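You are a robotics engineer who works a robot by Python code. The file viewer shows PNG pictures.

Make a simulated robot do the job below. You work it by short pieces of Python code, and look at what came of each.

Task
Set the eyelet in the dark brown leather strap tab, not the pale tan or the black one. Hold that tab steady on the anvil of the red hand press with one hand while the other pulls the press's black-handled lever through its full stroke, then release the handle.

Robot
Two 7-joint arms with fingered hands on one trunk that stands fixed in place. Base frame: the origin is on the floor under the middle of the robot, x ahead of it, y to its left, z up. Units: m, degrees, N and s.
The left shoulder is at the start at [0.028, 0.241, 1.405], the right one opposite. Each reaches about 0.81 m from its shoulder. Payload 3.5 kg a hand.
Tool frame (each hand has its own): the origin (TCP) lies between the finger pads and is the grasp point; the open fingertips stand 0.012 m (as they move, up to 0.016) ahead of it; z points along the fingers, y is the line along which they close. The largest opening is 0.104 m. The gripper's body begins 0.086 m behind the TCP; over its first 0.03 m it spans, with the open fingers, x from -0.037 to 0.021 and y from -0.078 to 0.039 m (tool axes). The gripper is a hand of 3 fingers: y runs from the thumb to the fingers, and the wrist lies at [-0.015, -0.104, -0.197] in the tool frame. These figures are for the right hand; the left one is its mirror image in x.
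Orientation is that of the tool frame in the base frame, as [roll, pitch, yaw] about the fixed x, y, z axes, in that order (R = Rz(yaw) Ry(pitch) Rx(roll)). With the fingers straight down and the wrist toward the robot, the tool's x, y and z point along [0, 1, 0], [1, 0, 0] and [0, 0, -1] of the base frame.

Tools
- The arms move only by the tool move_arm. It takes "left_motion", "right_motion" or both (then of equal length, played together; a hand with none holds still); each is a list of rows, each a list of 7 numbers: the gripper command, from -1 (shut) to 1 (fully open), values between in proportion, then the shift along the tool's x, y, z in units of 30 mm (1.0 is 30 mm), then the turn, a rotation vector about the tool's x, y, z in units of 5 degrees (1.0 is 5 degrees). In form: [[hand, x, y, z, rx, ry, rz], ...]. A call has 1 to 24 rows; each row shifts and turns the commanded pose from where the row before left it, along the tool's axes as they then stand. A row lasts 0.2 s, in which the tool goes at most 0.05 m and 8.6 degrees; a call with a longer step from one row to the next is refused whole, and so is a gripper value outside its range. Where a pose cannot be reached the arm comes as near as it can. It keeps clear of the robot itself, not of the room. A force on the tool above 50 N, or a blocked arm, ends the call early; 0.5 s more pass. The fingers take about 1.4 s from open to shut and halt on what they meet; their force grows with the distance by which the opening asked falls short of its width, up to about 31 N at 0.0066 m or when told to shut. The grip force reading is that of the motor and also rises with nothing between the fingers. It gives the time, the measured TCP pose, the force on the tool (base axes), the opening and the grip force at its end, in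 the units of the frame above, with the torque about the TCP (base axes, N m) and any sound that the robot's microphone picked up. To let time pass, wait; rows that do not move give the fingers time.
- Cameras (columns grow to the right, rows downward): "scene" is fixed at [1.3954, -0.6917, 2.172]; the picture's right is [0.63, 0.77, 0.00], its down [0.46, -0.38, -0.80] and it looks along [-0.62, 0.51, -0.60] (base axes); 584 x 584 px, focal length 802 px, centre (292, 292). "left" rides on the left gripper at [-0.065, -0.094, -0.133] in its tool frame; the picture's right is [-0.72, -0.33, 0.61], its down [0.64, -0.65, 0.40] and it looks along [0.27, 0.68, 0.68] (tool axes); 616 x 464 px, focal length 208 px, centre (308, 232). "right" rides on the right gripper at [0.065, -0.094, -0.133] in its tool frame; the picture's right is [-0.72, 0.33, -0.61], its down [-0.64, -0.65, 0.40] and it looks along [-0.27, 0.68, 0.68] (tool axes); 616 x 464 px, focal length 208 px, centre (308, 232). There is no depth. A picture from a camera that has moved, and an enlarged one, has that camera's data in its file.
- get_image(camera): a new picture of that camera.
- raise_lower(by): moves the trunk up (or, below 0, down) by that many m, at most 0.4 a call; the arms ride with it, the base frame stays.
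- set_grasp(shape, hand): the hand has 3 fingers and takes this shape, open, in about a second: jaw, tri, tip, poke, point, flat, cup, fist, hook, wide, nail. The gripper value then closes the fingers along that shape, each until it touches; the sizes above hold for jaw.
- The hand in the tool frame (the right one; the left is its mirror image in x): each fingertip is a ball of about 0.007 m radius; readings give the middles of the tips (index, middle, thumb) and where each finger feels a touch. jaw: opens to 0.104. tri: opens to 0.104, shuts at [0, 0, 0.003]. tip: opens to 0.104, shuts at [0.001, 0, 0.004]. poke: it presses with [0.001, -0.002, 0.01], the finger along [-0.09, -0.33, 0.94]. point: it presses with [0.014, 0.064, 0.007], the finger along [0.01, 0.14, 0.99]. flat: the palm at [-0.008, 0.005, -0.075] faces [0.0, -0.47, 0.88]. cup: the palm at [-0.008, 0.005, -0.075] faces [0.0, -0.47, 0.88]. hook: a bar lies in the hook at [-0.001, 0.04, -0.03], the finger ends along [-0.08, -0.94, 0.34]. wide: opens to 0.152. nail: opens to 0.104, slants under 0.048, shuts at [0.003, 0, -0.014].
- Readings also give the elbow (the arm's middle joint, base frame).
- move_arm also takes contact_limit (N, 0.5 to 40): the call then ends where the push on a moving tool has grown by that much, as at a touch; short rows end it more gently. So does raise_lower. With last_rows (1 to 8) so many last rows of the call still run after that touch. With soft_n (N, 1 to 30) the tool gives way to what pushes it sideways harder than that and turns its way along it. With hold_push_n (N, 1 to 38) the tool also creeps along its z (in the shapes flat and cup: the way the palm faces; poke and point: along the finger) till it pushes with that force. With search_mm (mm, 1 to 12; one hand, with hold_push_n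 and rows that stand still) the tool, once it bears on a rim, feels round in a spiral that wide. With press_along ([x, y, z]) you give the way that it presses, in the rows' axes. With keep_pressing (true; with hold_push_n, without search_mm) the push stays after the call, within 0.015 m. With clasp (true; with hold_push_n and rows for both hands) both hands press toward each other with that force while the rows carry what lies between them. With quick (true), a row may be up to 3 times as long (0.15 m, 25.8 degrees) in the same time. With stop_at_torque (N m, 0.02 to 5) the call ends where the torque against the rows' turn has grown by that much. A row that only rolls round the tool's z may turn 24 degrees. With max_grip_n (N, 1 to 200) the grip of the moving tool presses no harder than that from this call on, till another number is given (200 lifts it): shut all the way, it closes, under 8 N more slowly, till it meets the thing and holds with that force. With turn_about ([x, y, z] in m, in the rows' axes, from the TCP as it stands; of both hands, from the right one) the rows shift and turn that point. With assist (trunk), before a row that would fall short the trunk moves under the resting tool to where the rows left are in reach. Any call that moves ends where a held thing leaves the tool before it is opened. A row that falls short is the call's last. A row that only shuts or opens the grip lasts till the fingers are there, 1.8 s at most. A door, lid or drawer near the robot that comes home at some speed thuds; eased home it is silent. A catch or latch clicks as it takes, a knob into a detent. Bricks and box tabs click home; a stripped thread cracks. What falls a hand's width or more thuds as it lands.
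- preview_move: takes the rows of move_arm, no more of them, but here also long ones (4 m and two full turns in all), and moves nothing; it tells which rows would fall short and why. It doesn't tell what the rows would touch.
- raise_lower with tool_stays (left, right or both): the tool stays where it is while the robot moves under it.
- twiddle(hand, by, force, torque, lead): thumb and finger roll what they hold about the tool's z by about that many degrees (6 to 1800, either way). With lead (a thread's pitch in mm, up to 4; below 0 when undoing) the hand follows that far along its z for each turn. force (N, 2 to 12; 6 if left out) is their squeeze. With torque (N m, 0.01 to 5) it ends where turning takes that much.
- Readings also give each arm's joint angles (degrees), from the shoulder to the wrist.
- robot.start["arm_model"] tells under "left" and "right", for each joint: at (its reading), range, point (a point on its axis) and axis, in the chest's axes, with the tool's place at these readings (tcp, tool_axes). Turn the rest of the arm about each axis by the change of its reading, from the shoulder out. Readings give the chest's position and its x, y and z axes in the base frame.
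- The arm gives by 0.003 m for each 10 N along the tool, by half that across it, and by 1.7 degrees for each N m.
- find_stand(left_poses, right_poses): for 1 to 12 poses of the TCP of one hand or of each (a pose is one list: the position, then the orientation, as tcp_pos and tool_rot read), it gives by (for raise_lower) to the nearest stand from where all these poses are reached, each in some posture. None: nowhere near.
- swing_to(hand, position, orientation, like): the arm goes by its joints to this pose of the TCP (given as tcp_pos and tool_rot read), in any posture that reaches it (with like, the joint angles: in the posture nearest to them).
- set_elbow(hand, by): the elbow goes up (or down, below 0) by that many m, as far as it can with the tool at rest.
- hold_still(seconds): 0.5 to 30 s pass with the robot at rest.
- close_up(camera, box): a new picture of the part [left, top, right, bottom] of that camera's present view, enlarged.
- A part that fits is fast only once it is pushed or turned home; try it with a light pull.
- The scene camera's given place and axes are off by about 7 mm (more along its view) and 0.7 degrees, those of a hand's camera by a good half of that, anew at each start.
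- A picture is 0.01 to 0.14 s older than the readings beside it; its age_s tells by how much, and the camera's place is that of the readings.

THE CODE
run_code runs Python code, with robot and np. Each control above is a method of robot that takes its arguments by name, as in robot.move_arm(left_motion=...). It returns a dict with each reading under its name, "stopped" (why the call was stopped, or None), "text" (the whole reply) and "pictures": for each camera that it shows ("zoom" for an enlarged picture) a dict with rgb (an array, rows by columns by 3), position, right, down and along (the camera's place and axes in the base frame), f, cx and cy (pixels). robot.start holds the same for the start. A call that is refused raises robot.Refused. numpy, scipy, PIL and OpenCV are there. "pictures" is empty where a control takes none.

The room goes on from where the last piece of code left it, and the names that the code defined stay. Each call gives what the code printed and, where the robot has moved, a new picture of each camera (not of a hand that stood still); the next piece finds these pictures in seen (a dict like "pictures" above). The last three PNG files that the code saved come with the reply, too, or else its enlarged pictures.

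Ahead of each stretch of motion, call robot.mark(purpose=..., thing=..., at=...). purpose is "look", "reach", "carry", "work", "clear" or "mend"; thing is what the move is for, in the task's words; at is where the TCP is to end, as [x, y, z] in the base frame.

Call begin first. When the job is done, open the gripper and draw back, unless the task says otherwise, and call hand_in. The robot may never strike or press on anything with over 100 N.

Request:
begin()

```text
The code runs in /workdir/runs/start0.
t: 0.0
left_tcp_pos: [0.4636, 0.3065, 1.4543]
left_tool_rot: [180.0, 0.0, 90.0]
left_wrist_force: [-0.3, 0.0, -0.2]
left_moment: [0.0, -0.02, -0.02]
left_width: 0.1033
left_grip_force: 0.0
left_shape: jaw
left_fingertips: [[-0.0061, 0.0582, 0.0024], [0.0109, 0.0594, 0.004], [0.0004, -0.0588, 0.0015]]
left_joint angles: [91.9, 47.3, -38.0, 99.1, 68.0, -115.2, 35.7]
left_elbow: [0.2427, 0.4491, 1.4297]
right_tcp_pos: [0.5307, -0.1388, 1.4974]
right_tool_rot: [-180.0, -0.1, 90.0]
right_wrist_force: [0.2, -0.6, -0.6]
right_moment: [-0.02, 0.02, 0.0]
right_width: 0.1036
right_grip_force: 0.0
right_shape: jaw
right_fingertips: [[0.0065, 0.058, 0.0028], [-0.0109, 0.0591, 0.0042], [-0.0003, -0.059, 0.0023]]
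right_joint angles: [119.9, 24.3, -77.1, 73.2, -100.1, 96.7, -132.5]
right_elbow: [0.2753, -0.3395, 1.5458]
trunk travel left (down, up): [-0.5, 0.254]
chest position: [0.0093, 0.0006, 1.4064]
chest axes: [[0.9997, 0.0, -0.0227], [0.0, 1.0, 0.0], [0.0227, 0.0, 0.9997]]
at 0 s; pictures: scene, right, left
```

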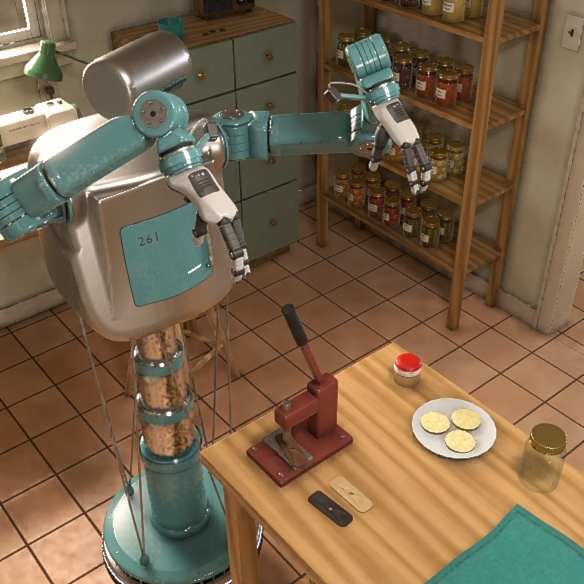

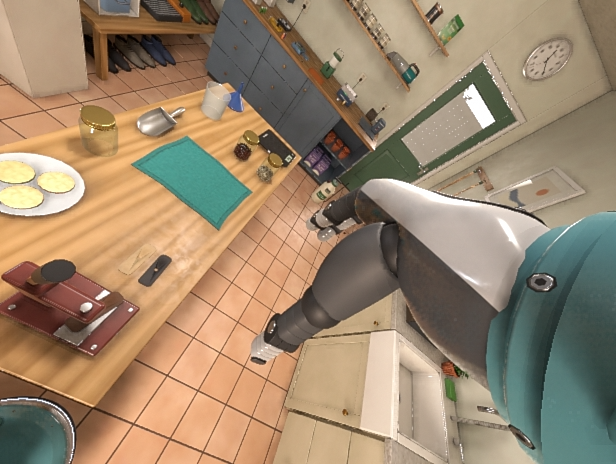

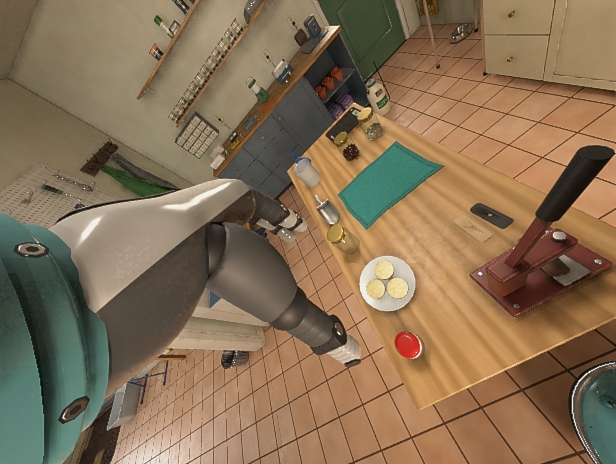

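```python
print(robot.start.keys())
for k,p in robot.start['pictures'].items():
    print(k,{a:b for a,b in p.items() if a!='rgb'})
z1=robot.close_up(camera='scene',box=[230,290,390,540])
z2=robot.close_up(camera='scene',box=[240,390,340,490])
z3=robot.close_up(camera='right',box=[0,230,190,370])
print(robot.start['arm_model'])
```

```text
dict_keys(['stopped', 'text', 't', 'left_tcp_pos', 'left_tool_rot', 'left_wrist_force', 'left_moment', 'left_width', 'left_grip_force', 'left_shape', 'left_fingertips', 'left_joint angles', 'left_elbow', 'right_tcp_pos', 'right_tool_rot', 'right_wrist_force', 'right_moment', 'right_width', 'right_grip_force', 'right_shape', 'right_fingertips', 'right_joint angles', 'right_elbow', 'trunk travel left (down, up)', 'chest position', 'chest axes', 'pictures', 'arm_model'])
scene {'position': array([ 1.3954, -0.6917,  2.172 ]), 'right': array([0.6331, 0.7741, 0.    ]), 'down': array([ 0.4638, -0.3793, -0.8006]), 'along': array([-0.6197,  0.5069, -0.5992]), 'f': 802.3, 'cx': 292.0, 'cy': 292.0, 'age_s': 0.122}
right {'position': array([ 0.4373, -0.0729,  1.6308]), 'right': array([ 0.3263, -0.7206,  0.6117]), 'down': array([-0.6537, -0.6395, -0.4048]), 'along': array([ 0.6829, -0.2677, -0.6798]), 'f': 207.8, 'cx': 308.0, 'cy': 232.0, 'age_s': 0.093}
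left {'position': array([0.3689, 0.2407, 1.5874]), 'right': array([-0.3265, -0.7211, -0.611 ]), 'down': array([-0.6533,  0.6393, -0.4055]), 'along': array([ 0.6831,  0.2668, -0.6798]), 'f': 207.8, 'cx': 308.0, 'cy': 232.0, 'age_s': 0.122}
{'left': {'at': [91.95, 47.3, -38.0, 99.05, 68.0, -115.17, 35.72], 'range': [[-66.0, 170.0], [-23.0, 147.0], [-147.0, 147.0], [2.0, 144.0], [-164.0, 164.0], [-115.0, 115.0], [-172.0, 172.0]], 'point': [[0.02, 0.1735, 0.0], [0.02, 0.2405, 0.0], [0.0813, 0.307, 0.0021], [0.2366, 0.4502, 0.03], [0.2857, 0.4221, 0.1046], [0.3451, 0.3221, 0.254], [0.3792, 0.3221, 0.2109]], 'axis': [[0.0, -1.0, 0.0], [-0.034, 0.0, 0.9994], [-0.6778, -0.7349, -0.023], [0.5996, -0.5344, -0.5957], [-0.3135, 0.528, -0.7893], [-0.458, -0.8122, -0.3614], [-0.6196, 0.0001, 0.785]], 'slides': [False, False, False, False, False, False, False], 'tcp': [0.4539, 0.307, 0.0592], 'tool_axes': [[-0.0003, 1.0, -0.0004], [0.9997, 0.0004, 0.0224], [0.0224, -0.0004, -0.9997]]}, 'right': {'at': [119.87, 24.31, -77.11, 73.25, -100.11, 96.7, -132.46], 'range': [[-66.0, 170.0], [-23.0, 147.0], [-147.0, 147.0], [2.0, 144.0], [-164.0, 164.0], [-115.0, 115.0], [-172.0, 172.0]], 'point': [[0.02, -0.1735, 0.0], [0.02, -0.2405, 0.0], [0.0915, -0.2778, 0.0411], [0.2651, -0.3392, 0.1482], [0.3254, -0.2927, 0.2026], [0.4115, -0.1541, 0.2987], [0.4456, -0.1541, 0.2555]], 'axis': [[0.0, -1.0, 0.0], [0.498, 0.0, -0.8672], [0.7903, -0.4117, 0.4538], [-0.5651, -0.2032, 0.7996], [0.4547, 0.732, 0.5074], [-0.5786, 0.6759, -0.4566], [0.6194, -0.0001, -0.7851]], 'slides': [False, False, False, False, False, False, False], 'tcp': [0.5203, -0.139, 0.1038], 'tool_axes': [[0.001, 1.0, 0.0006], [0.9998, -0.001, 0.0222], [0.0222, 0.0006, -0.9998]]}}
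at 0 s; pictures: 002_zoom.png, 003_zoom.png, 004_zoom.png
```

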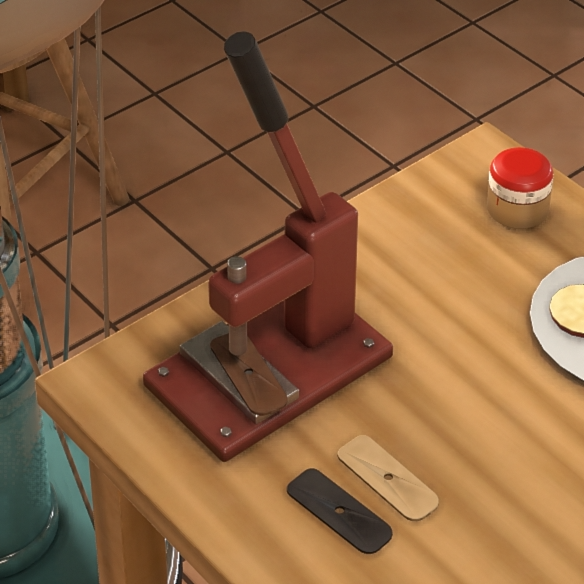

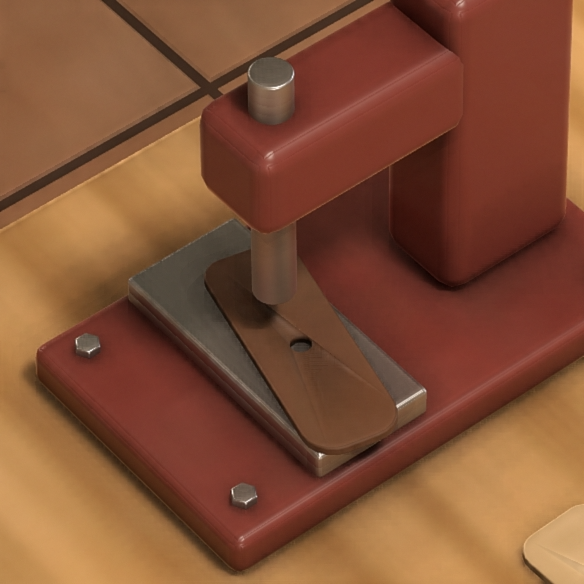

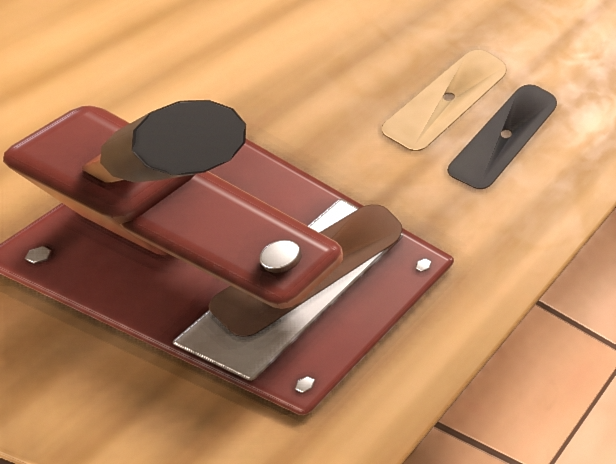

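```python
z4=robot.close_up(camera='left',box=[456,130,616,330])
z5=robot.close_up(camera='left',box=[516,215,616,315])
z6=robot.close_up(camera='scene',box=[260,410,320,480])
for z in [z1,z2,z3,z4,z5,z6]:
    print({a:b for a,b in z['pictures']['zoom'].items() if a!='rgb'}, z['pictures']['zoom']['rgb'].shape)
```

```text
{'position': array([ 1.3954, -0.6917,  2.172 ]), 'right': array([0.6331, 0.7741, 0.    ]), 'down': array([ 0.4638, -0.3793, -0.8006]), 'along': array([-0.6197,  0.5069, -0.5992]), 'f': 1874.1, 'cx': 250.0, 'cy': 4.7, 'age_s': 0.122} (584, 584, 3)
{'position': array([ 1.3954, -0.6917,  2.172 ]), 'right': array([0.6331, 0.7741, 0.    ]), 'down': array([ 0.4638, -0.3793, -0.8006]), 'along': array([-0.6197,  0.5069, -0.5992]), 'f': 4685.2, 'cx': 303.7, 'cy': -572.3, 'age_s': 0.122} (584, 584, 3)
{'position': array([ 0.4373, -0.0729,  1.6308]), 'right': array([ 0.3263, -0.7206,  0.6117]), 'down': array([-0.6537, -0.6395, -0.4048]), 'along': array([ 0.6829, -0.2677, -0.6798]), 'f': 673.6, 'cx': 998.6, 'cy': 11.5, 'age_s': 0.093} (464, 616, 3)
{'position': array([0.3689, 0.2407, 1.5874]), 'right': array([-0.3265, -0.7211, -0.611 ]), 'down': array([-0.6533,  0.6393, -0.4055]), 'along': array([ 0.6831,  0.2668, -0.6798]), 'f': 482.0, 'cx': -98.6, 'cy': 236.6, 'age_s': 0.122} (464, 616, 3)
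{'position': array([0.3689, 0.2407, 1.5874]), 'right': array([-0.3265, -0.7211, -0.611 ]), 'down': array([-0.6533,  0.6393, -0.4055]), 'along': array([ 0.6831,  0.2668, -0.6798]), 'f': 964.1, 'cx': -813.1, 'cy': 78.9, 'age_s': 0.122} (464, 616, 3)
{'position': array([ 1.3954, -0.6917,  2.172 ]), 'right': array([0.6331, 0.7741, 0.    ]), 'down': array([ 0.4638, -0.3793, -0.8006]), 'along': array([-0.6197,  0.5069, -0.5992]), 'f': 6693.2, 'cx': 308.7, 'cy': -984.5, 'age_s': 0.122} (584, 584, 3)
at 0 s; pictures: 005_zoom.png, 006_zoom.png, 007_zoom.png
```

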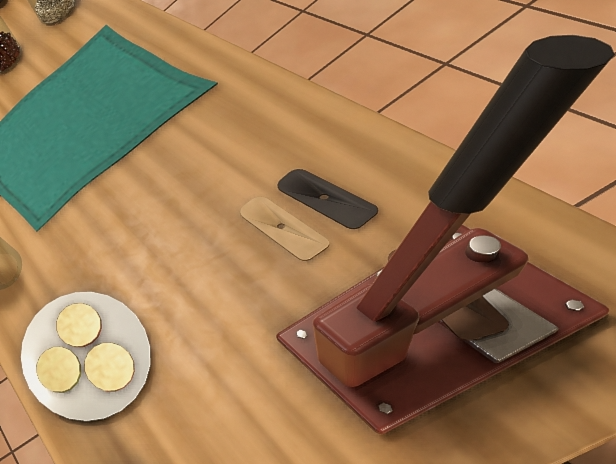

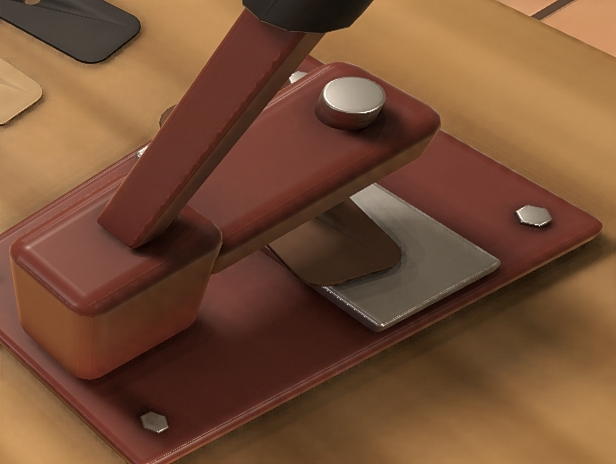

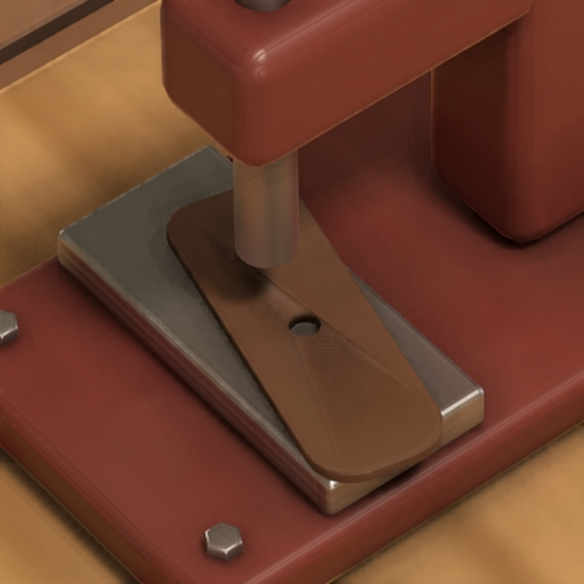

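```python
from scipy.spatial.transform import Rotation as Rot
from scipy.optimize import least_squares
import cv2
from PIL import Image
np.set_printoptions(precision=4,suppress=True)
def P(z): return z['pictures']['zoom']
def ray(p,u,v):
    d=p['along']+p['right']*(u-p['cx'])/p['f']+p['down']*(v-p['cy'])/p['f']
    return np.array(p['position']),d/np.linalg.norm(d)
def proj(p,X):
    d=np.array(X)-p['position']
    w=d@p['along']
    return np.stack([p['cx']+p['f']*(d@p['right'])/w,p['cy']+p['f']*(d@p['down'])/w],-1)
def tri(obs):
    A=np.zeros((3,3));b=np.zeros(3)
    rs=[ray(*o) for o in obs]
    for o,d in rs:
        M=np.eye(3)-np.outer(d,d);A+=M;b+=M@o
    X=np.linalg.solve(A,b)
    return X,[round(float(np.linalg.norm(np.cross(X-o,d))),4) for o,d in rs]
def onz(p,u,v,z):
    o,d=ray(p,u,v);return o+d*(z-o[2])/d[2]
Z1,Z2,Z3,Z4,Z5,Z6=[P(z) for z in (z1,z2,z3,z4,z5,z6)]
F={'A':[(Z2,88,344),(Z3,305,384),(Z5,534,214)],
'B':[(Z2,244,494),(Z3,424,265),(Z5,297,76)],
'C':[(Z1,369,342),(Z4,301,333)],
'D':[(Z3,38,255),(Z5,154,421)],
'ramtop':[(Z2,271,72),(Z3,280,256),(Z5,354,94)],
'htop':[(Z1,239,43),(Z3,189,137),(Z4,570,51)],
'tan':[(Z1,389,477),(Z3,449,96),(Z4,281,226)],
'black':[(Z1,340,510),(Z3,506,133),(Z4,323,197)],
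'anv_nr':[(Z2,129,281),(Z3,249,377),(Z5,500,261)],
'anv_nl':[(Z3,174,343),(Z5,380,326)],
'hbase':[(Z1,317,215),(Z5,125,235)],
}
for k,o in F.items(): print(k,*tri(o))
```

```text
A [ 0.4354 -0.0244  0.8964] [0.016, 0.0105, 0.0184]
B [ 0.5285 -0.0247  0.8972] [0.0138, 0.0108, 0.017]
C [0.5325 0.1387 0.8916] [0.013, 0.013]
D [0.4269 0.139  0.948 ] [0.0029, 0.0029]
ramtop [0.4817 0.0262 1.0362] [0.0142, 0.0103, 0.0161]
htop [0.4822 0.0327 1.2748] [0.0134, 0.0097, 0.0138]
tan [0.6462 0.063  0.8769] [0.012, 0.0118, 0.0174]
black [0.6458 0.0069 0.8773] [0.0119, 0.0112, 0.0172]
anv_nr [0.4261 0.0027 0.9037] [0.0156, 0.0115, 0.0186]
anv_nl [0.4181 0.0512 0.9533] [0.0033, 0.0033]
hbase [0.4851 0.1129 1.033 ] [0.0128, 0.0128]
at 0 s; pictures: none, as the robot has not moved
```

```python
def camname(p):
    if abs(p['position'][0]-1.3954)<1e-3: return 'scene'
    return p.get('cam')
for p in (Z1,Z2,Z6): p['cam']='scene'
Z3['cam']='right'; Z4['cam']='left'; Z5['cam']='left'
CAMS=['scene','right','left']
def corr(p,c):
    B=np.stack([p['right'],p['down'],p['along']],1)
    U,_,Vt=np.linalg.svd(B);B=U@Vt
    B2=B@Rot.from_rotvec(c[3:]).as_matrix()
    q=dict(p);q['position']=p['position']+B@c[:3];q['right'],q['down'],q['along']=B2.T
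    return q
def ba(F,extra=None,pix=1.5):
    keys=list(F)
    x0=np.concatenate([np.zeros(18)]+[tri(F[k])[0] for k in keys])
    def res(x):
        C={c:x[6*i:6*i+6] for i,c in enumerate(CAMS)}
        r=[]
        for c in CAMS:
            s=1 if c=='scene' else .6
            r+=list(C[c][:3]/(np.array([.005,.005,.008 if c=='scene' else .005])*s))+list(C[c][3:]/(np.radians(.55)*s))
        pts={k:x[18+3*i:21+3*i] for i,k in enumerate(keys)}
        for k in keys:
            for p,u,v in F[k]:
                r+=list((proj(corr(p,C[p['cam']]),pts[k])-[u,v])/pix)
        if extra: r+=list(extra(pts))
        return np.array(r)
    s=least_squares(res,x0,x_scale=0.01)
    C={c:s.x[6*i:6*i+6] for i,c in enumerate(CAMS)}
    pts={k:s.x[18+3*i:21+3*i] for i,k in enumerate(keys)}
    cov=np.linalg.inv(s.jac.T@s.jac)
    for i,k in enumerate(keys):
        print(k,pts[k],np.sqrt(np.diag(cov)[18+3*i:21+3*i]),[np.round(proj(corr(p,C[p['cam']]),pts[k])-[u,v],1).tolist() for p,u,v in F[k]])
    for c in CAMS: print(c,C[c][:3],np.degrees(C[c][3:]))
    return C,pts
def ex(p): return [(p[k][2]-p['A'][2])/.0005 for k in 'BCD']+[(p['tan'][2]-p['black'][2])/.0005,(p['anv_nr'][2]-p['anv_nl'][2])/.0005]
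C,pts=ba(F,ex)
```

```text
A [ 0.4296 -0.0242  0.9202] [0.0034 0.0032 0.0061] [[-0.8, -0.5], [-0.1, 0.6], [-0.8, -0.5]]
B [ 0.5207 -0.024   0.9203] [0.0033 0.0032 0.0061] [[1.4, 0.4], [0.5, -1.1], [1.8, 0.8]]
C [0.5205 0.1415 0.9202] [0.0034 0.0036 0.0061] [[-0.2, 0.2], [-0.2, 0.2]]
D [0.4296 0.1415 0.9202] [0.0034 0.0034 0.0061] [[0.2, -0.8], [0.4, 0.5]]
ramtop [0.4751 0.0259 1.0567] [0.003  0.0029 0.0051] [[-0.7, 0.2], [-0.4, -1.2], [0.0, 0.0]]
htop [0.4757 0.0327 1.2881] [0.0025 0.0025 0.0035] [[1.0, 0.2], [-0.0, 0.2], [0.1, -0.2]]
tan [0.6352 0.0617 0.901 ] [0.0035 0.0035 0.0061] [[-0.6, 0.1], [-0.1, 0.4], [-1.0, 0.0]]
black [0.635  0.0068 0.901 ] [0.0035 0.0034 0.0061] [[0.0, -0.2], [-0.0, 0.4], [-0.4, -0.4]]
anv_nr [0.4204 0.002  0.9273] [0.0034 0.0032 0.0062] [[0.1, -0.2], [1.0, 2.4], [-0.9, 0.3]]
anv_nl [0.4204 0.0503 0.9273] [0.0034 0.0032 0.0062] [[-0.7, -0.6], [0.3, -0.6]]
hbase [0.4743 0.1164 1.0581] [0.003  0.003  0.0054] [[-0.4, -0.0], [-0.1, 0.0]]
scene [ 0.0002 -0.0013  0.0023] [ 0.8761 -0.5387  0.2558]
right [ 0.0018  0.0013 -0.0004] [-0.2262  0.3103 -0.1826]
left [-0.0009  0.0009  0.0018] [-0.0586 -0.4772  0.1904]
at 0 s; pictures: none, as the robot has not moved
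```

```python
c1,c2,c6=[corr(p,C['scene']) for p in (Z1,Z2,Z6)]
c3=corr(Z3,C['right']);c4=corr(Z4,C['left']);c5=corr(Z5,C['left'])
za=0.9275
print('anvil corners',[onz(c6,*uv,za) for uv in [(58,236),(211,147),(485,392),(333,486)]])
for zt in (0.929,0.9315,0.934):
  print('hole',zt,onz(c6,305,324,zt))
print('tab outline',[onz(c6,*uv,0.9315) for uv in [(168,228),(185,205),(230,192),(303,201),(441,420),(432,452),(350,474),(310,458)]])
print('tab outline r',[onz(c3,*uv,0.9315) for uv in [(209,303),(222,327),(248,334),(401,232),(395,214),(375,205)]])
def onx(p,u,v,x):
    o,d=ray(p,u,v);return o+d*(x-o[0])/d[0]
print('ram bottom',onx(c6,266,252,0.4751),'ram top',onx(c2,271,72,.4751))
print('handle top, grip bottom, base',onx(c1,239,43,.475),onx(c1,273,121,.475),onx(c1,317,215,.475))
print('handle L',onx(c4,570,51,.475),onx(c4,457,197,.475),onx(c4,372,312,.475))
print('head corners top',onz(c2,202,112,1.04),onz(c2,268,155,1.04),onz(c2,460,55,1.04))
print(onx(c2,268,155,.495),onx(c2,268,232,.495),onx(c2,462,55,.495),onx(c2,462,125,.495))
print('col',onx(c1,311,230,.5),onx(c1,356,208,.5),onx(c1,311,346,.5),onx(c1,355,322,.5))
print('base',[onz(c1,*uv,.917) for uv in [(144,376),(225,452),(393,346)]])
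print('table',onz(c1,37,379,.898),onz(c1,484,123,.898))
z7=robot.close_up(camera='scene',box=[270,295,350,395])
z8=robot.close_up(camera='right',box=[50,280,150,355])
```

```text
anvil corners [array([0.4208, 0.0013, 0.9275]), array([0.421 , 0.0505, 0.9275]), array([0.5295, 0.0509, 0.9275]), array([0.5292, 0.0028, 0.9275])]
hole 0.929 [0.4849 0.0299 0.929 ]
hole 0.9315 [0.4867 0.0285 0.9315]
hole 0.934 [0.4886 0.027  0.934 ]
tab outline [array([0.4394, 0.0222, 0.9315]), array([0.4359, 0.0305, 0.9315]), array([0.4396, 0.0421, 0.9315]), array([0.4538, 0.0544, 0.9315]), array([0.5324, 0.0343, 0.9315]), array([0.5389, 0.026 , 0.9315]), array([0.5317, 0.0062, 0.9315]), array([0.5215, 0.0019, 0.9315])]
tab outline r [array([0.4447, 0.0537, 0.9315]), array([0.4371, 0.0372, 0.9315]), array([0.4396, 0.0232, 0.9315]), array([0.5294, 0.0037, 0.9315]), array([0.5373, 0.0162, 0.9315]), array([0.5359, 0.0307, 0.9315])]
ram bottom [0.4751 0.0257 0.9495] ram top [0.4751 0.0262 1.0567]
handle top, grip bottom, base [0.475  0.0323 1.2881] [0.475  0.0665 1.1913] [0.475  0.1162 1.0587]
handle L [0.475  0.0341 1.29  ] [0.475  0.0687 1.1978] [0.475  0.1143 1.0595]
head corners top [0.4616 0.0064 1.04  ] [0.4922 0.011  1.04  ] [0.4966 0.0928 1.04  ]
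[0.495  0.0088 1.0435] [0.495  0.0081 1.0072] [0.495  0.0951 1.0375] [0.495  0.0956 1.0034]
col [0.5    0.0877 1.0756] [0.5    0.1392 1.0711] [0.5    0.0896 0.9333] [0.5    0.1425 0.9293]
base [array([ 0.4209, -0.0395,  0.917 ]), array([ 0.5355, -0.0376,  0.917 ]), array([0.5357, 0.1574, 0.917 ])]
table [ 0.3472 -0.1069  0.898 ] [0.3459 0.4635 0.898 ]
at 0 s; pictures: 008_zoom.png, 009_zoom.png
```

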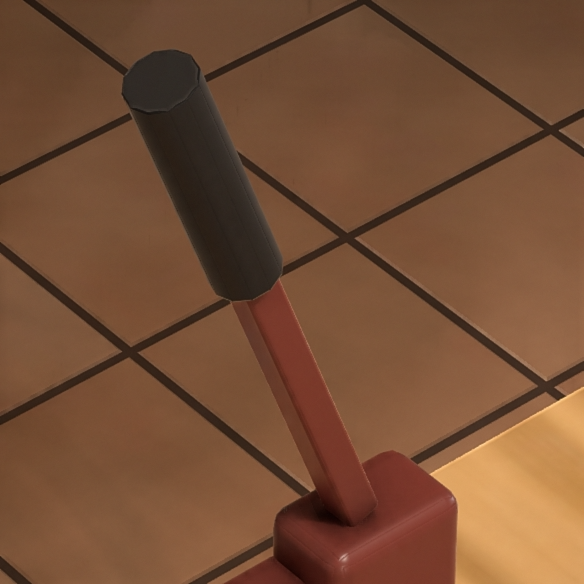

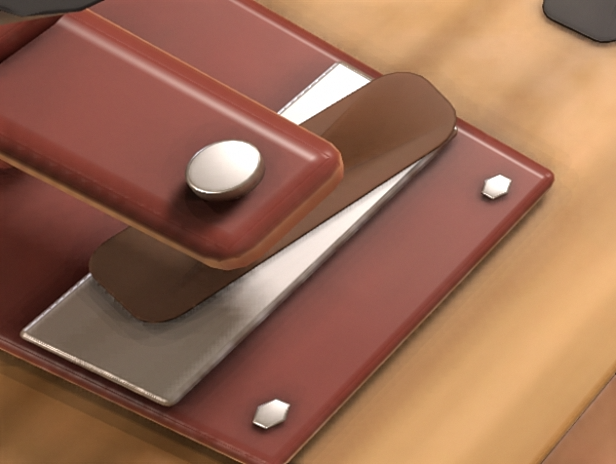

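```python
z9=robot.close_up(camera='scene',box=[150,140,290,290])
z10=robot.close_up(camera='scene',box=[320,30,460,200])
print('col top', tri([(corr(Z1,C['scene']),356,208),(c5,8,246)]), tri([(c1,287,218),(c5,218,228)]),tri([(c1,333,194),(c5,86,303)]))
c7=corr(dict(P(z7)),C['scene'])
print([onx(c7,*uv,.475) for uv in [(160,81),(248,270),(352,505)]])
o,d=ray(c7,123,92);o2,d2=ray(c7,199,68)
print('handle dia',np.linalg.norm(d-d2)*np.linalg.norm(np.array([.475,.0327,1.288])-o))
```

```text
col top (array([0.492 , 0.1481, 1.0604]), [0.0011, 0.0011]) (array([0.4603, 0.0938, 1.0579]), [0.0003, 0.0003]) (array([0.4615, 0.1459, 1.0571]), [0.0004, 0.0004])
[array([0.475 , 0.0325, 1.2869]), array([0.475 , 0.0681, 1.1919]), array([0.475 , 0.115 , 1.0609])]
handle dia 0.024914558597075198
at 0 s; pictures: 010_zoom.png, 011_zoom.png
```

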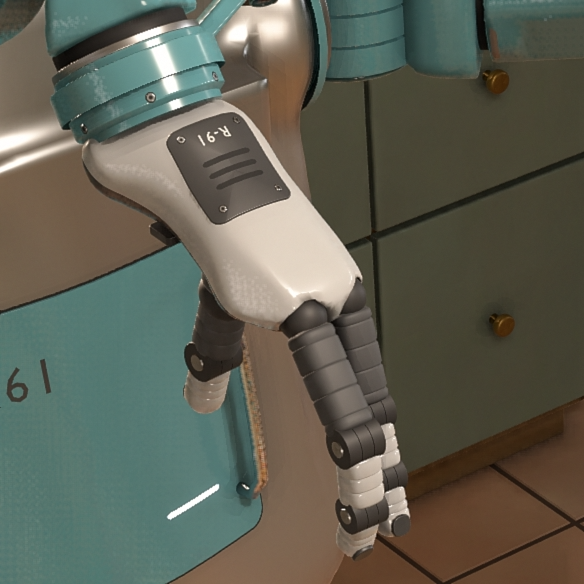

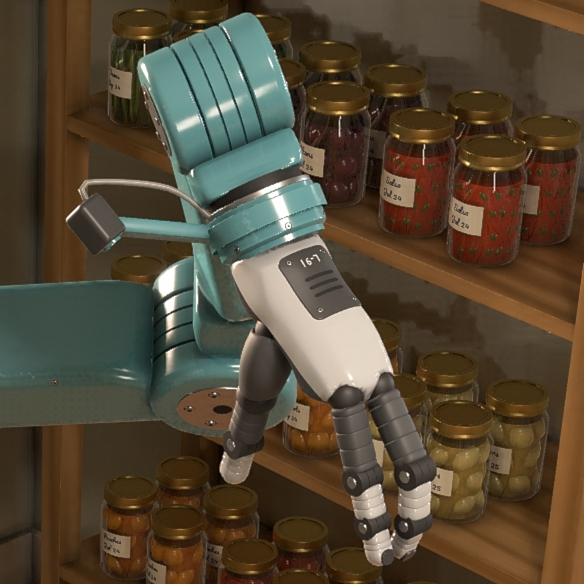

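```python
AM=robot.start['arm_model']
S=robot.start
def chestT(r): return np.array(r['chest position']),np.array(r['chest axes']).T
print(chestT(S))
def fk(hand,q,ch):
    m=AM[hand];R=np.eye(3);t=np.zeros(3);P_=[]
    for i in range(7):
        a=np.array(m['axis'][i]);a/=np.linalg.norm(a);p=np.array(m['point'][i])
        P_.append(R@p+t)
        Ri=Rot.from_rotvec(a*np.radians(q[i]-m['at'][i])).as_matrix()
        t=R@(p-Ri@p)+t;R=R@Ri
    cp,cR=ch
    return cp+cR@(R@np.array(m['tcp'])+t),cR@R@np.array(m['tool_axes']).T,[cp+cR@p for p in P_]
def eul(R): return Rot.from_matrix(R).as_euler('xyz',degrees=True)
def RE(e): return Rot.from_euler('xyz',e,degrees=True).as_matrix()
ch=chestT(S)
for h in ('left','right'):
    p,R,J=fk(h,S[h+'_joint angles'],ch);print(p,eul(R),J[3],J[5])
def ik(hand,p,R,q0,ch,w=0.002):
    rg=np.array(AM[hand]['range'])
    def f(q):
        pp,RR,_=fk(hand,q,ch)
        return np.r_[(pp-p)*1000,Rot.from_matrix(RR@R.T).as_rotvec()*200,(q-q0)*w*10]
    s=least_squares(f,np.clip(q0,rg[:,0]+.1,rg[:,1]-.1),bounds=(rg[:,0],rg[:,1]),max_nfev=60)
    return s.x,np.linalg.norm(s.fun[:6])
PIV=np.array([0.475,0.119,1.05])
def lever(th):
    t=np.radians(th);return np.array([0,-np.sin(t),np.cos(t)]),np.array([0,-np.cos(t),-np.sin(t)])
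def gpose(th,psi,obl,r=0.21,depth=0.02):
    a,m=lever(th);X=np.array([1.,0,0]);ps=np.radians(psi);ob=np.radians(obl)
    z=np.cos(ps)*X+np.sin(ps)*m;y=np.sin(ps)*X-np.cos(ps)*m
    z=np.cos(ob)*z-np.sin(ob)*a
    R=np.stack([np.cross(y,z),y,z],1)
    return PIV+r*a+depth*z,R
def interp(p0,R0,p1,R1,n):
    rv=Rot.from_matrix(R0.T@R1).as_rotvec()
    return [(p0+(p1-p0)*s,R0@Rot.from_rotvec(rv*s).as_matrix()) for s in np.linspace(0,1,n+1)[1:]]
def cur(r,h): return np.array(r[h+'_tcp_pos']),RE(r[h+'_tool_rot'])
for psi,obl in [(0,0),(30,0),(30,20),(50,25),(90,30),(90,45),(90,60)]:
    q=np.array(S['right_joint angles'])
    for p,R in interp(*cur(S,'right'),*gpose(20,psi,obl),6): q,e=ik('right',p,R,q,ch)
    print('psi',psi,'obl',obl)
    for th in (20,35,50,65,80,90):
        q,e=ik('right',*gpose(th,psi,obl),q,ch);J=fk('right',q,ch)[2]
        if th in(20,50,90): print('  ',th,np.round(q),round(e,1),J[3],J[5])
```

```text
(array([0.0093, 0.0006, 1.4064]), array([[ 0.9997,  0.    ,  0.0227],
       [ 0.    ,  1.    ,  0.    ],
       [-0.0227,  0.    ,  0.9997]]))
[0.4643 0.3076 1.4549] [-179.9352   -0.0326   89.9844] [0.2465 0.4508 1.4308] [0.3601 0.3225 1.6522]
[ 0.5318 -0.1384  1.4987] [-179.9878   -0.0449   89.9518] [ 0.2776 -0.3386  1.5487] [ 0.4274 -0.1536  1.696 ]
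psi 0 obl 0
   20 [ 125.  -23. -144.  114. -164.   90.  -91.] 63.6 [ 0.2672 -0.1067  1.538 ] [0.2698 0.0011 1.2797]
   50 [ 107.  -18. -147.  111. -164.  115.  -65.] 103.0 [ 0.3065 -0.1301  1.4595] [ 0.2551 -0.0144  1.2099]
   90 [  74.  -13. -147.   72. -164.  115.  -26.] 129.4 [ 0.2989 -0.1563  1.2961] [0.3077 0.0052 1.0676]
psi 30 obl 0
   20 [ 108.  -15. -133.  106. -164.  101. -110.] 0.0 [ 0.3092 -0.1426  1.469 ] [0.2693 0.0403 1.2609]
   50 [ 105.  -12. -147.  112. -164.  108.  -66.] 17.1 [ 0.3183 -0.1615  1.4518] [ 0.2677 -0.0348  1.2074]
   90 [  82.   -8. -147.   93. -164.  110.  -29.] 66.8 [ 0.3186 -0.185   1.3347] [ 0.2752 -0.0322  1.1042]
psi 30 obl 20
   20 [ 108.   -1. -123.  113. -164.   86. -111.] 0.0 [ 0.3226 -0.2122  1.4764] [0.283  0.0124 1.3143]
   50 [ 115.   -9. -147.  119. -164.   92.  -55.] 39.6 [ 0.3093 -0.1763  1.5026] [ 0.2745 -0.0561  1.2523]
   90 [  88.   -7. -147.  100. -164.  104.  -21.] 112.1 [ 0.3246 -0.1871  1.3638] [ 0.2722 -0.0386  1.1324]
psi 50 obl 25
   20 [ 103.   -4. -112.  102. -146.   94. -115.] 0.0 [ 0.3235 -0.1907  1.4587] [0.2958 0.0649 1.3481]
   50 [ 114.    4. -141.  121. -164.   78.  -58.] 0.1 [ 0.3158 -0.2445  1.5044] [ 0.2958 -0.0768  1.2811]
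   90 [  96.   -1. -147.  107. -164.   84.  -20.] 91.7 [ 0.3316 -0.2208  1.4054] [ 0.2954 -0.0717  1.1713]
psi 90 obl 30
   20 [ 102.  -19. -106.   66. -117.  106. -113.] 0.0 [ 0.3027 -0.1164  1.4478] [0.3706 0.1496 1.3928]
   50 [  94.   16. -101.  103. -127.   87.  -92.] 0.0 [ 0.3266 -0.2973  1.4147] [ 0.3706 -0.0259  1.3622]
   90 [  66.   42.  -98.  104. -157.   38.  -77.] 0.0 [ 0.246  -0.4218  1.2977] [ 0.3706 -0.1927  1.196 ]
psi 90 obl 45
   20 [ 101.   -9. -100.   78. -117.  100. -104.] 0.0 [ 0.3189 -0.164   1.4525] [0.3706 0.1084 1.4144]
   50 [  90.   26.  -97.  109. -131.   77.  -88.] 0.0 [ 0.3135 -0.3441  1.3954] [ 0.3706 -0.0724  1.3603]
   90 [  55.   46.  -88.  100. -159.   21.  -75.] 0.0 [ 0.2152 -0.4355  1.2683] [ 0.3706 -0.227   1.1647]
psi 90 obl 60
   20 [  99.    0.  -95.   88. -119.   92.  -95.] 0.0 [ 0.3285 -0.2129  1.4449] [0.3706 0.0631 1.4245]
   50 [  84.   34.  -93.  113. -135.   65.  -84.] 0.0 [ 0.2929 -0.3846  1.3693] [ 0.3706 -0.1167  1.3464]
   90 [  44.   45.  -79.   93. -156.    3.  -78.] 0.0 [ 0.1914 -0.4344  1.2395] [ 0.3706 -0.2521  1.1256]
at 0 s; pictures: none, as the robot has not moved
```

```python
R_DOWN=RE([180,0,90])
def lrot(yaw,pitch,roll=0):
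    return Rot.from_euler('z',yaw,degrees=True).as_matrix()@Rot.from_euler('y',-pitch,degrees=True).as_matrix()@Rot.from_euler('x',roll,degrees=True).as_matrix()@R_DOWN
TIP=np.array([-0.014,0.064,0.0])
press=np.array([0.450,0.038,0.938])
for dz in (0,-0.05,-0.1):
  ch2=(ch[0]+[0,0,dz],ch[1]);print('trunk',dz)
  for yaw,pitch in [(-20,15),(-35,15),(-50,15),(-35,22)]:
    R=lrot(yaw,pitch);p=press-R@TIP
    q=np.array(S['left_joint angles'])
    for pp,RR in interp(*cur(S,'left'),p,R,10): q,e=ik('left',pp,RR,q,ch2)
    J=fk('left',q,ch2)[2];print(' ',yaw,pitch,np.round(q),round(e,1),'elb',J[3],'wr',J[5],'cam',p+R@[-.065,-.094,-.133])
  for psi,obl in [(90,30),(80,30)]:
    q=np.array(S['right_joint angles'])
    for p,R in interp(*cur(S,'right'),*gpose(20,psi,obl,depth=0),6): q,e=ik('right',p,R,q,ch2)
    for th in (20,35,50,65,80,90):
        q,e=ik('right',*gpose(th,psi,obl,depth=0),q,ch2);J=fk('right',q,ch2)[2]
        if th in(20,50,90): print('   R',psi,th,np.round(q),round(e,1),J[3],J[5])
def rows_from(p,R,poses,g):
    rows=[]
    gs=g if hasattr(g,'__len__') else [g]*len(poses)
    for (pp,RR),gg in zip(poses,gs):
        d=R.T@(pp-p)/0.03;rv=np.degrees(Rot.from_matrix(R.T@RR).as_rotvec())/5
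        rows.append([float(gg)]+[float(v) for v in d]+[float(v) for v in rv]);p,R=pp,RR
    return rows
R=lrot(-35,15)
print(robot.preview_move(left_motion=rows_from(*cur(S,'left'),interp(*cur(S,'left'),press-R@TIP,R,12),1))['text'])
for psi,obl in [(90,30),(80,30),(85,35)]:
    ps=interp(*cur(S,'right'),*gpose(20,psi,obl,depth=0),8)+[gpose(t,psi,obl,depth=0) for t in range(27,92,7)]
    print(psi,obl,robot.preview_move(right_motion=rows_from(*cur(S,'right'),ps,1))['text'])
```

```text
trunk 0
  -20 15 [ 21.  32. -70. 103. -17. -49.  66.] 0.0 elb [0.1305 0.377  1.1548] wr [0.2591 0.1384 1.0849] cam [0.2568 0.054  1.0256]
  -35 15 [ 20.  36. -62. 100.   3. -32.  40.] 0.0 elb [0.126  0.3957 1.164 ] wr [0.2916 0.1844 1.0849] cam [0.2675 0.1035 1.0256]
  -50 15 [ 30.  39. -68.  92.  40. -20.   4.] 0.0 elb [0.1589 0.4105 1.1908] wr [0.3349 0.2204 1.0849] cam [0.2907 0.1485 1.0256]
  -35 22 [ 13.  34. -56.  96.  -8. -22.  43.] 0.0 elb [0.0993 0.388  1.1504] wr [0.2783 0.1937 1.0578] cam [0.2599 0.1088 1.0021]
   R 90 20 [ 103.  -22. -105.   62. -116.  106. -116.] 0.0 [ 0.2954 -0.1033  1.4538] [0.3706 0.1624 1.4082]
   R 90 50 [  96.   16. -100.  103. -125.   89.  -93.] 0.0 [ 0.3265 -0.2955  1.4247] [ 0.3706 -0.0225  1.3819]
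   R 90 90 [  67.   45.  -97.  106. -153.   38.  -79.] 0.0 [ 0.2415 -0.4324  1.3077] [ 0.3706 -0.2027  1.2133]
   R 80 20 [ 104.  -17. -105.   75. -121.  103. -114.] 0.0 [ 0.3047 -0.1272  1.4627] [0.3438 0.143  1.4011]
   R 80 50 [  96.   18. -103.  111. -135.   86.  -91.] 0.0 [ 0.3237 -0.3086  1.4253] [ 0.3438 -0.0357  1.3661]
   R 80 90 [  33.   42.  -59.  110. -164.   44. -102.] 0.1 [ 0.1701 -0.4216  1.2086] [ 0.3439 -0.2028  1.1927]
trunk -0.05
  -20 15 [ 26.  35. -71. 113. -11. -57.  64.] 0.0 elb [0.1458 0.3919 1.1204] wr [0.2591 0.1384 1.0849] cam [0.2568 0.054  1.0256]
  -35 15 [ 23.  39. -61. 110.   8. -40.  39.] 0.0 elb [0.1341 0.4116 1.1285] wr [0.2916 0.1844 1.0849] cam [0.2675 0.1035 1.0256]
  -50 15 [ 29.  42. -61. 102.  40. -29.   4.] 0.0 elb [0.1523 0.4231 1.1473] wr [0.3349 0.2204 1.0849] cam [0.2907 0.1485 1.0256]
  -35 22 [ 16.  38. -57. 107.  -3. -30.  42.] 0.0 elb [0.1086 0.4086 1.1163] wr [0.2783 0.1937 1.0577] cam [0.2599 0.1088 1.0021]
   R 90 20 [ 109.  -21. -102.   60. -113.  108. -120.] 0.0 [ 0.2892 -0.1043  1.4324] [0.3706 0.1624 1.4082]
   R 90 50 [ 100.   16.  -95.  103. -120.   92.  -96.] 0.0 [ 0.3233 -0.2977  1.4008] [ 0.3706 -0.0225  1.3819]
   R 90 90 [  72.   47.  -94.  112. -145.   43.  -84.] 0.0 [ 0.2412 -0.4421  1.2787] [ 0.3706 -0.2027  1.2133]
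   R 80 20 [ 110.  -16. -102.   74. -117.  104. -118.] 0.0 [ 0.2981 -0.13    1.4423] [0.3438 0.1431 1.4011]
   R 80 50 [ 101.   19.  -98.  111. -129.   89.  -95.] 0.0 [ 0.3199 -0.3123  1.4016] [ 0.3438 -0.0357  1.3661]
   R 80 90 [  61.   49.  -87.  116. -164.   45.  -80.] 0.0 [ 0.2208 -0.4481  1.2475] [ 0.3438 -0.2027  1.1927]
trunk -0.1
  -20 15 [ 37.  38. -78. 121.  -5. -66.  68.] 0.0 elb [0.1813 0.4067 1.1029] wr [0.2591 0.1384 1.0849] cam [0.2568 0.054  1.0256]
  -35 15 [ 32.  43. -66. 118.  11. -47.  44.] 0.0 elb [0.1585 0.4296 1.1071] wr [0.2916 0.1844 1.0849] cam [0.2675 0.1035 1.0256]
  -50 15 [ 33.  45. -62. 111.  41. -35.  11.] 0.0 elb [0.1628 0.4385 1.1188] wr [0.3349 0.2204 1.0849] cam [0.2907 0.1485 1.0256]
  -35 22 [ 24.  43. -62. 116.   0. -38.  47.] 0.0 elb [0.1316 0.4297 1.092 ] wr [0.2783 0.1937 1.0577] cam [0.2599 0.1088 1.0021]
   R 90 20 [ 114.  -22.  -99.   57. -111.  109. -125.] 0.0 [ 0.2793 -0.1022  1.4074] [0.3706 0.1624 1.4082]
   R 90 50 [ 105.   16.  -91.  102. -115.   95. -100.] 0.0 [ 0.3186 -0.2974  1.375 ] [ 0.3706 -0.0225  1.3819]
   R 90 90 [  76.   49.  -90.  116. -137.   49.  -88.] 0.0 [ 0.241  -0.4485  1.2473] [ 0.3706 -0.2027  1.2133]
   R 80 20 [ 116.  -16.  -99.   71. -114.  105. -123.] 0.0 [ 0.2885 -0.1308  1.4186] [0.3438 0.1431 1.4011]
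   R 80 50 [ 105.   20.  -94.  110. -123.   91.  -99.] 0.0 [ 0.3146 -0.3139  1.3761] [ 0.3438 -0.0357  1.3661]
   R 80 90 [  74.   51.  -93.  121. -157.   47.  -77.] 0.0 [ 0.2324 -0.455   1.2406] [ 0.3438 -0.2027  1.1927]
every row is in reach
left fingertips at the last pose, as now bent (base frame): [[0.45, 0.048, 0.934], [0.461, 0.061, 0.933], [0.361, 0.118, 0.905]]
90 30 every row is in reach
right fingertips at the last pose, as now bent (base frame): [[0.533, -0.084, 1.051], [0.534, -0.099, 1.042], [0.416, -0.09, 1.049]]
80 30 every row is in reach
right fingertips at the last pose, as now bent (base frame): [[0.532, -0.085, 1.061], [0.535, -0.099, 1.052], [0.418, -0.09, 1.038]]
85 35 every row is in reach
right fingertips at the last pose, as now bent (base frame): [[0.533, -0.084, 1.056], [0.535, -0.098, 1.046], [0.417, -0.09, 1.043]]
at 0 s; pictures: scene
```

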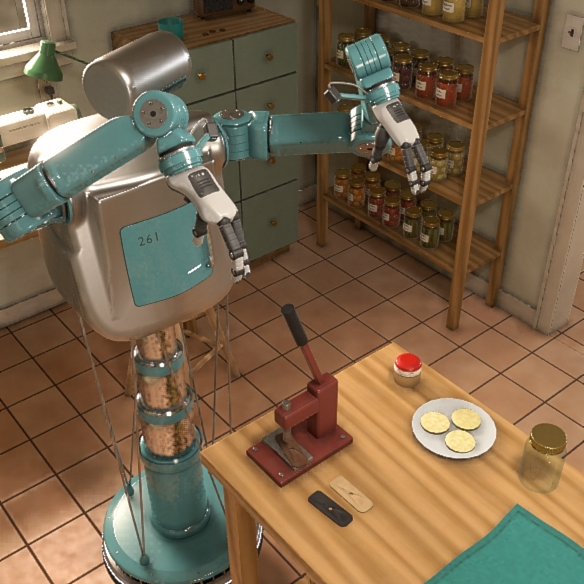

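```python
robot.mark(purpose='reach',thing='dark brown leather strap tab',at=list(map(float,press-lrot(-35,15)@TIP)))
r=robot.set_grasp(shape='point',hand='left')
print(r['text'])
zz=robot.close_up(camera='scene',box=[320,60,460,200])
```

```text
t: 1.6
left_tcp_pos: [0.4636, 0.3065, 1.4543]
left_tool_rot: [180.0, 0.0, 90.0]
left_wrist_force: [-1.1, 0.3, -0.9]
left_moment: [0.0, 0.0, 0.02]
left_width: 0.0002
left_grip_force: 0.1
left_shape: point
left_fingertips: [[-0.0129, 0.0633, 0.0011], [0.0099, -0.0064, -0.0545], [-0.0177, 0.0343, -0.0264]]
left_joint angles: [91.9, 47.3, -38.0, 99.1, 68.0, -115.2, 35.7]
left_elbow: [0.2427, 0.4491, 1.4297]
right_tcp_pos: [0.5307, -0.1387, 1.4975]
right_tool_rot: [-180.0, -0.1, 90.0]
right_wrist_force: [-0.2, 0.1, -1.4]
right_moment: [0.0, 0.0, -0.03]
right_width: 0.1036
right_grip_force: 0.0
right_shape: jaw
right_fingertips: [[0.0065, 0.058, 0.0028], [-0.0109, 0.0591, 0.0042], [-0.0003, -0.059, 0.0023]]
right_joint angles: [119.9, 24.3, -77.1, 73.2, -100.1, 96.7, -132.5]
right_elbow: [0.2753, -0.3395, 1.5458]
trunk travel left (down, up): [-0.5, 0.254]
chest position: [0.0092, 0.0006, 1.4064]
chest axes: [[0.9997, 0.0, -0.0227], [0.0, 1.0, 0.0], [0.0227, 0.0, 0.9997]]
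at 2 s; pictures: scene, left, 018_zoom.png
```

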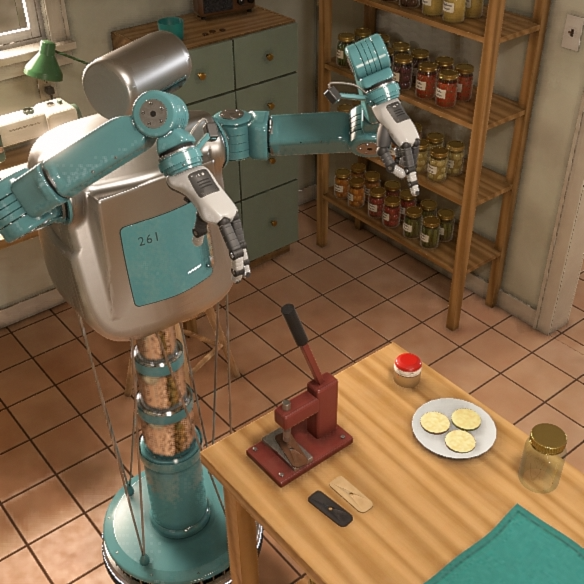

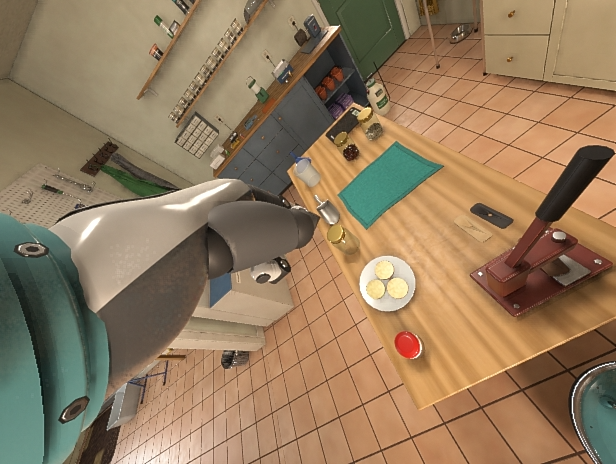

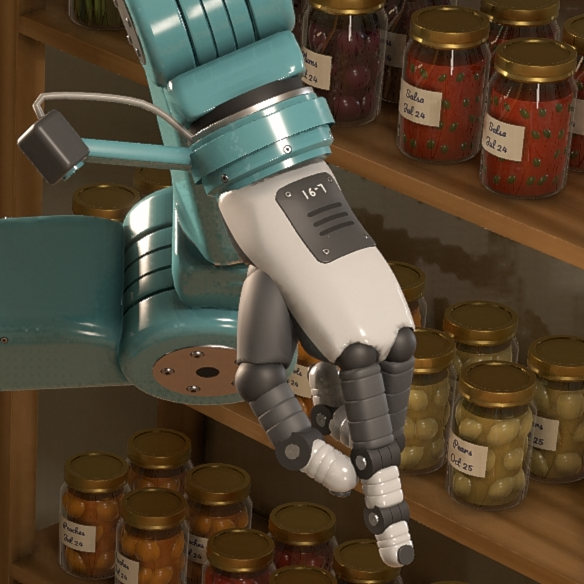

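```python
TIP=np.array([-0.0129,0.0633,0.0011])
RL=lrot(-35,15)
def smooth(n):
    s=np.linspace(0,1,n+1)[1:];return s*s*(3-2*s)*0.75+0.25*s
def bez(ps,s):
    ps=[np.array(p,float) for p in ps]
    while len(ps)>1: ps=[a*(1-s)+b*s for a,b in zip(ps[:-1],ps[1:])]
    return ps[0]
def slerp(R0,R1,s): return R0@Rot.from_rotvec(Rot.from_matrix(R0.T@R1).as_rotvec()*s).as_matrix()
p0,R0=cur(r,'left')
tip0=p0+R0@TIP
hover=np.array([0.446,0.040,0.960])
poses=[]
for s in smooth(19):
    Rr=slerp(R0,RL,min(1,s*1.15));t=bez([tip0,[0.44,0.24,1.22],[0.405,0.075,1.07],hover],s)
    poses.append((t-Rr@TIP,Rr));print(t)
rows=rows_from(p0,R0,poses,1)
print(max(np.linalg.norm(x[1:4]) for x in rows)*.03)
print(robot.preview_move(left_motion=rows)['text'])
```

```text
[0.522  0.2904 1.4399]
[0.5144 0.2849 1.4192]
[0.5048 0.2767 1.3924]
[0.4939 0.2656 1.3611]
[0.4823 0.2515 1.3264]
[0.4708 0.2346 1.2897]
[0.4598 0.2151 1.2521]
[0.4501 0.1937 1.2146]
[0.4419 0.1712 1.1781]
[0.4356 0.1485 1.1432]
[0.4314 0.1266 1.1105]
[0.4292 0.1063 1.0804]
[0.429  0.0884 1.0531]
[0.4305 0.0733 1.029 ]
[0.4333 0.0614 1.0081]
[0.4368 0.0524 0.9906]
[0.4405 0.0461 0.9766]
[0.4437 0.0422 0.9664]
[0.446 0.04  0.96 ]
0.0438527709437662
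every row is in reach
left fingertips at the last pose, as now bent (base frame): [[0.444, 0.041, 0.96], [0.391, 0.106, 0.997], [0.413, 0.057, 0.98]]
at 2 s; pictures: scene
```

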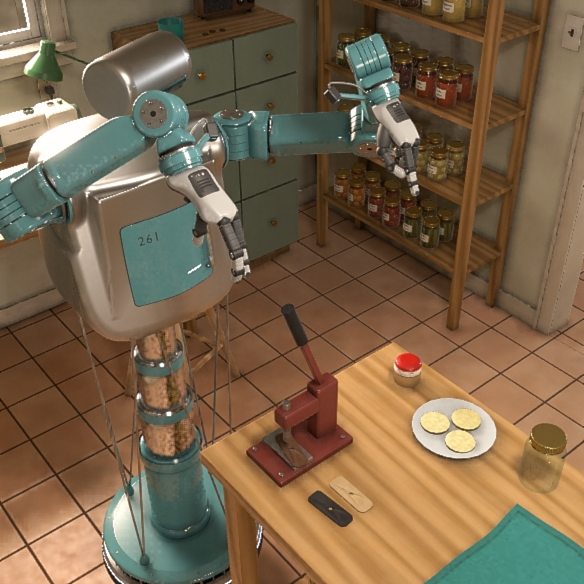

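```python
poses=[]
for s in smooth(19):
    Rr=slerp(R0,RL,min(1,s*1.15));t=bez([tip0,[0.42,0.24,1.22],[0.398,0.075,1.07],hover],s)
    poses.append((t-Rr@TIP,Rr))
rows=rows_from(p0,R0,poses,1)
robot.mark(purpose='reach',thing='dark brown leather strap tab',at=list(map(float,poses[-1][0])))
r=robot.move_arm(left_motion=rows)
print(r['text'])
def tipnow(r):
    p,R=cur(r,'left');return p+R@np.array(r['left_fingertips'][0])
print(tipnow(r))
a1=robot.close_up(camera='scene',box=[240,390,340,490])
a2=robot.close_up(camera='left',box=[270,140,430,260])
a3=robot.close_up(camera='right',box=[30,280,150,370])
```

```text
t: 5.8
left_tcp_pos: [0.4024, 0.0866, 0.9461]
left_tool_rot: [165.2, 0.2, 55.1]
left_wrist_force: [0.0, -0.4, 0.3]
left_moment: [-0.04, 0.0, -0.01]
left_width: 0.0002
left_grip_force: 0.1
left_shape: point
left_fingertips: [[-0.0128, 0.0587, 0.0033], [0.01, -0.0065, -0.0574], [-0.018, 0.0316, -0.027]]
left_joint angles: [25.4, 39.5, -67.8, 105.5, 2.0, -36.1, 46.6]
left_elbow: [0.1412, 0.4135, 1.1791]
right_tcp_pos: [0.5308, -0.1387, 1.4974]
right_tool_rot: [-180.0, -0.1, 90.1]
right_wrist_force: [0.1, 1.2, -0.5]
right_moment: [-0.02, -0.02, 0.01]
right_width: 0.1036
right_grip_force: 0.1
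right_shape: jaw
right_fingertips: [[0.0065, 0.058, 0.0028], [-0.0109, 0.0591, 0.0042], [-0.0003, -0.059, 0.0023]]
right_joint angles: [119.9, 24.3, -77.1, 73.3, -100.1, 96.7, -132.5]
right_elbow: [0.2753, -0.3395, 1.5458]
left joints allow a turn about the tool's z of: [310.0, -90.0]
trunk travel left (down, up): [-0.5, 0.254]
chest position: [0.0094, 0.0006, 1.4065]
chest axes: [[0.9997, 0.0, -0.0228], [0.0, 1.0, 0.0], [0.0228, 0.0, 0.9997]]
[0.4423 0.0432 0.9579]
at 6 s; pictures: scene, left, 023_zoom.png, 024_zoom.png, 025_zoom.png
```

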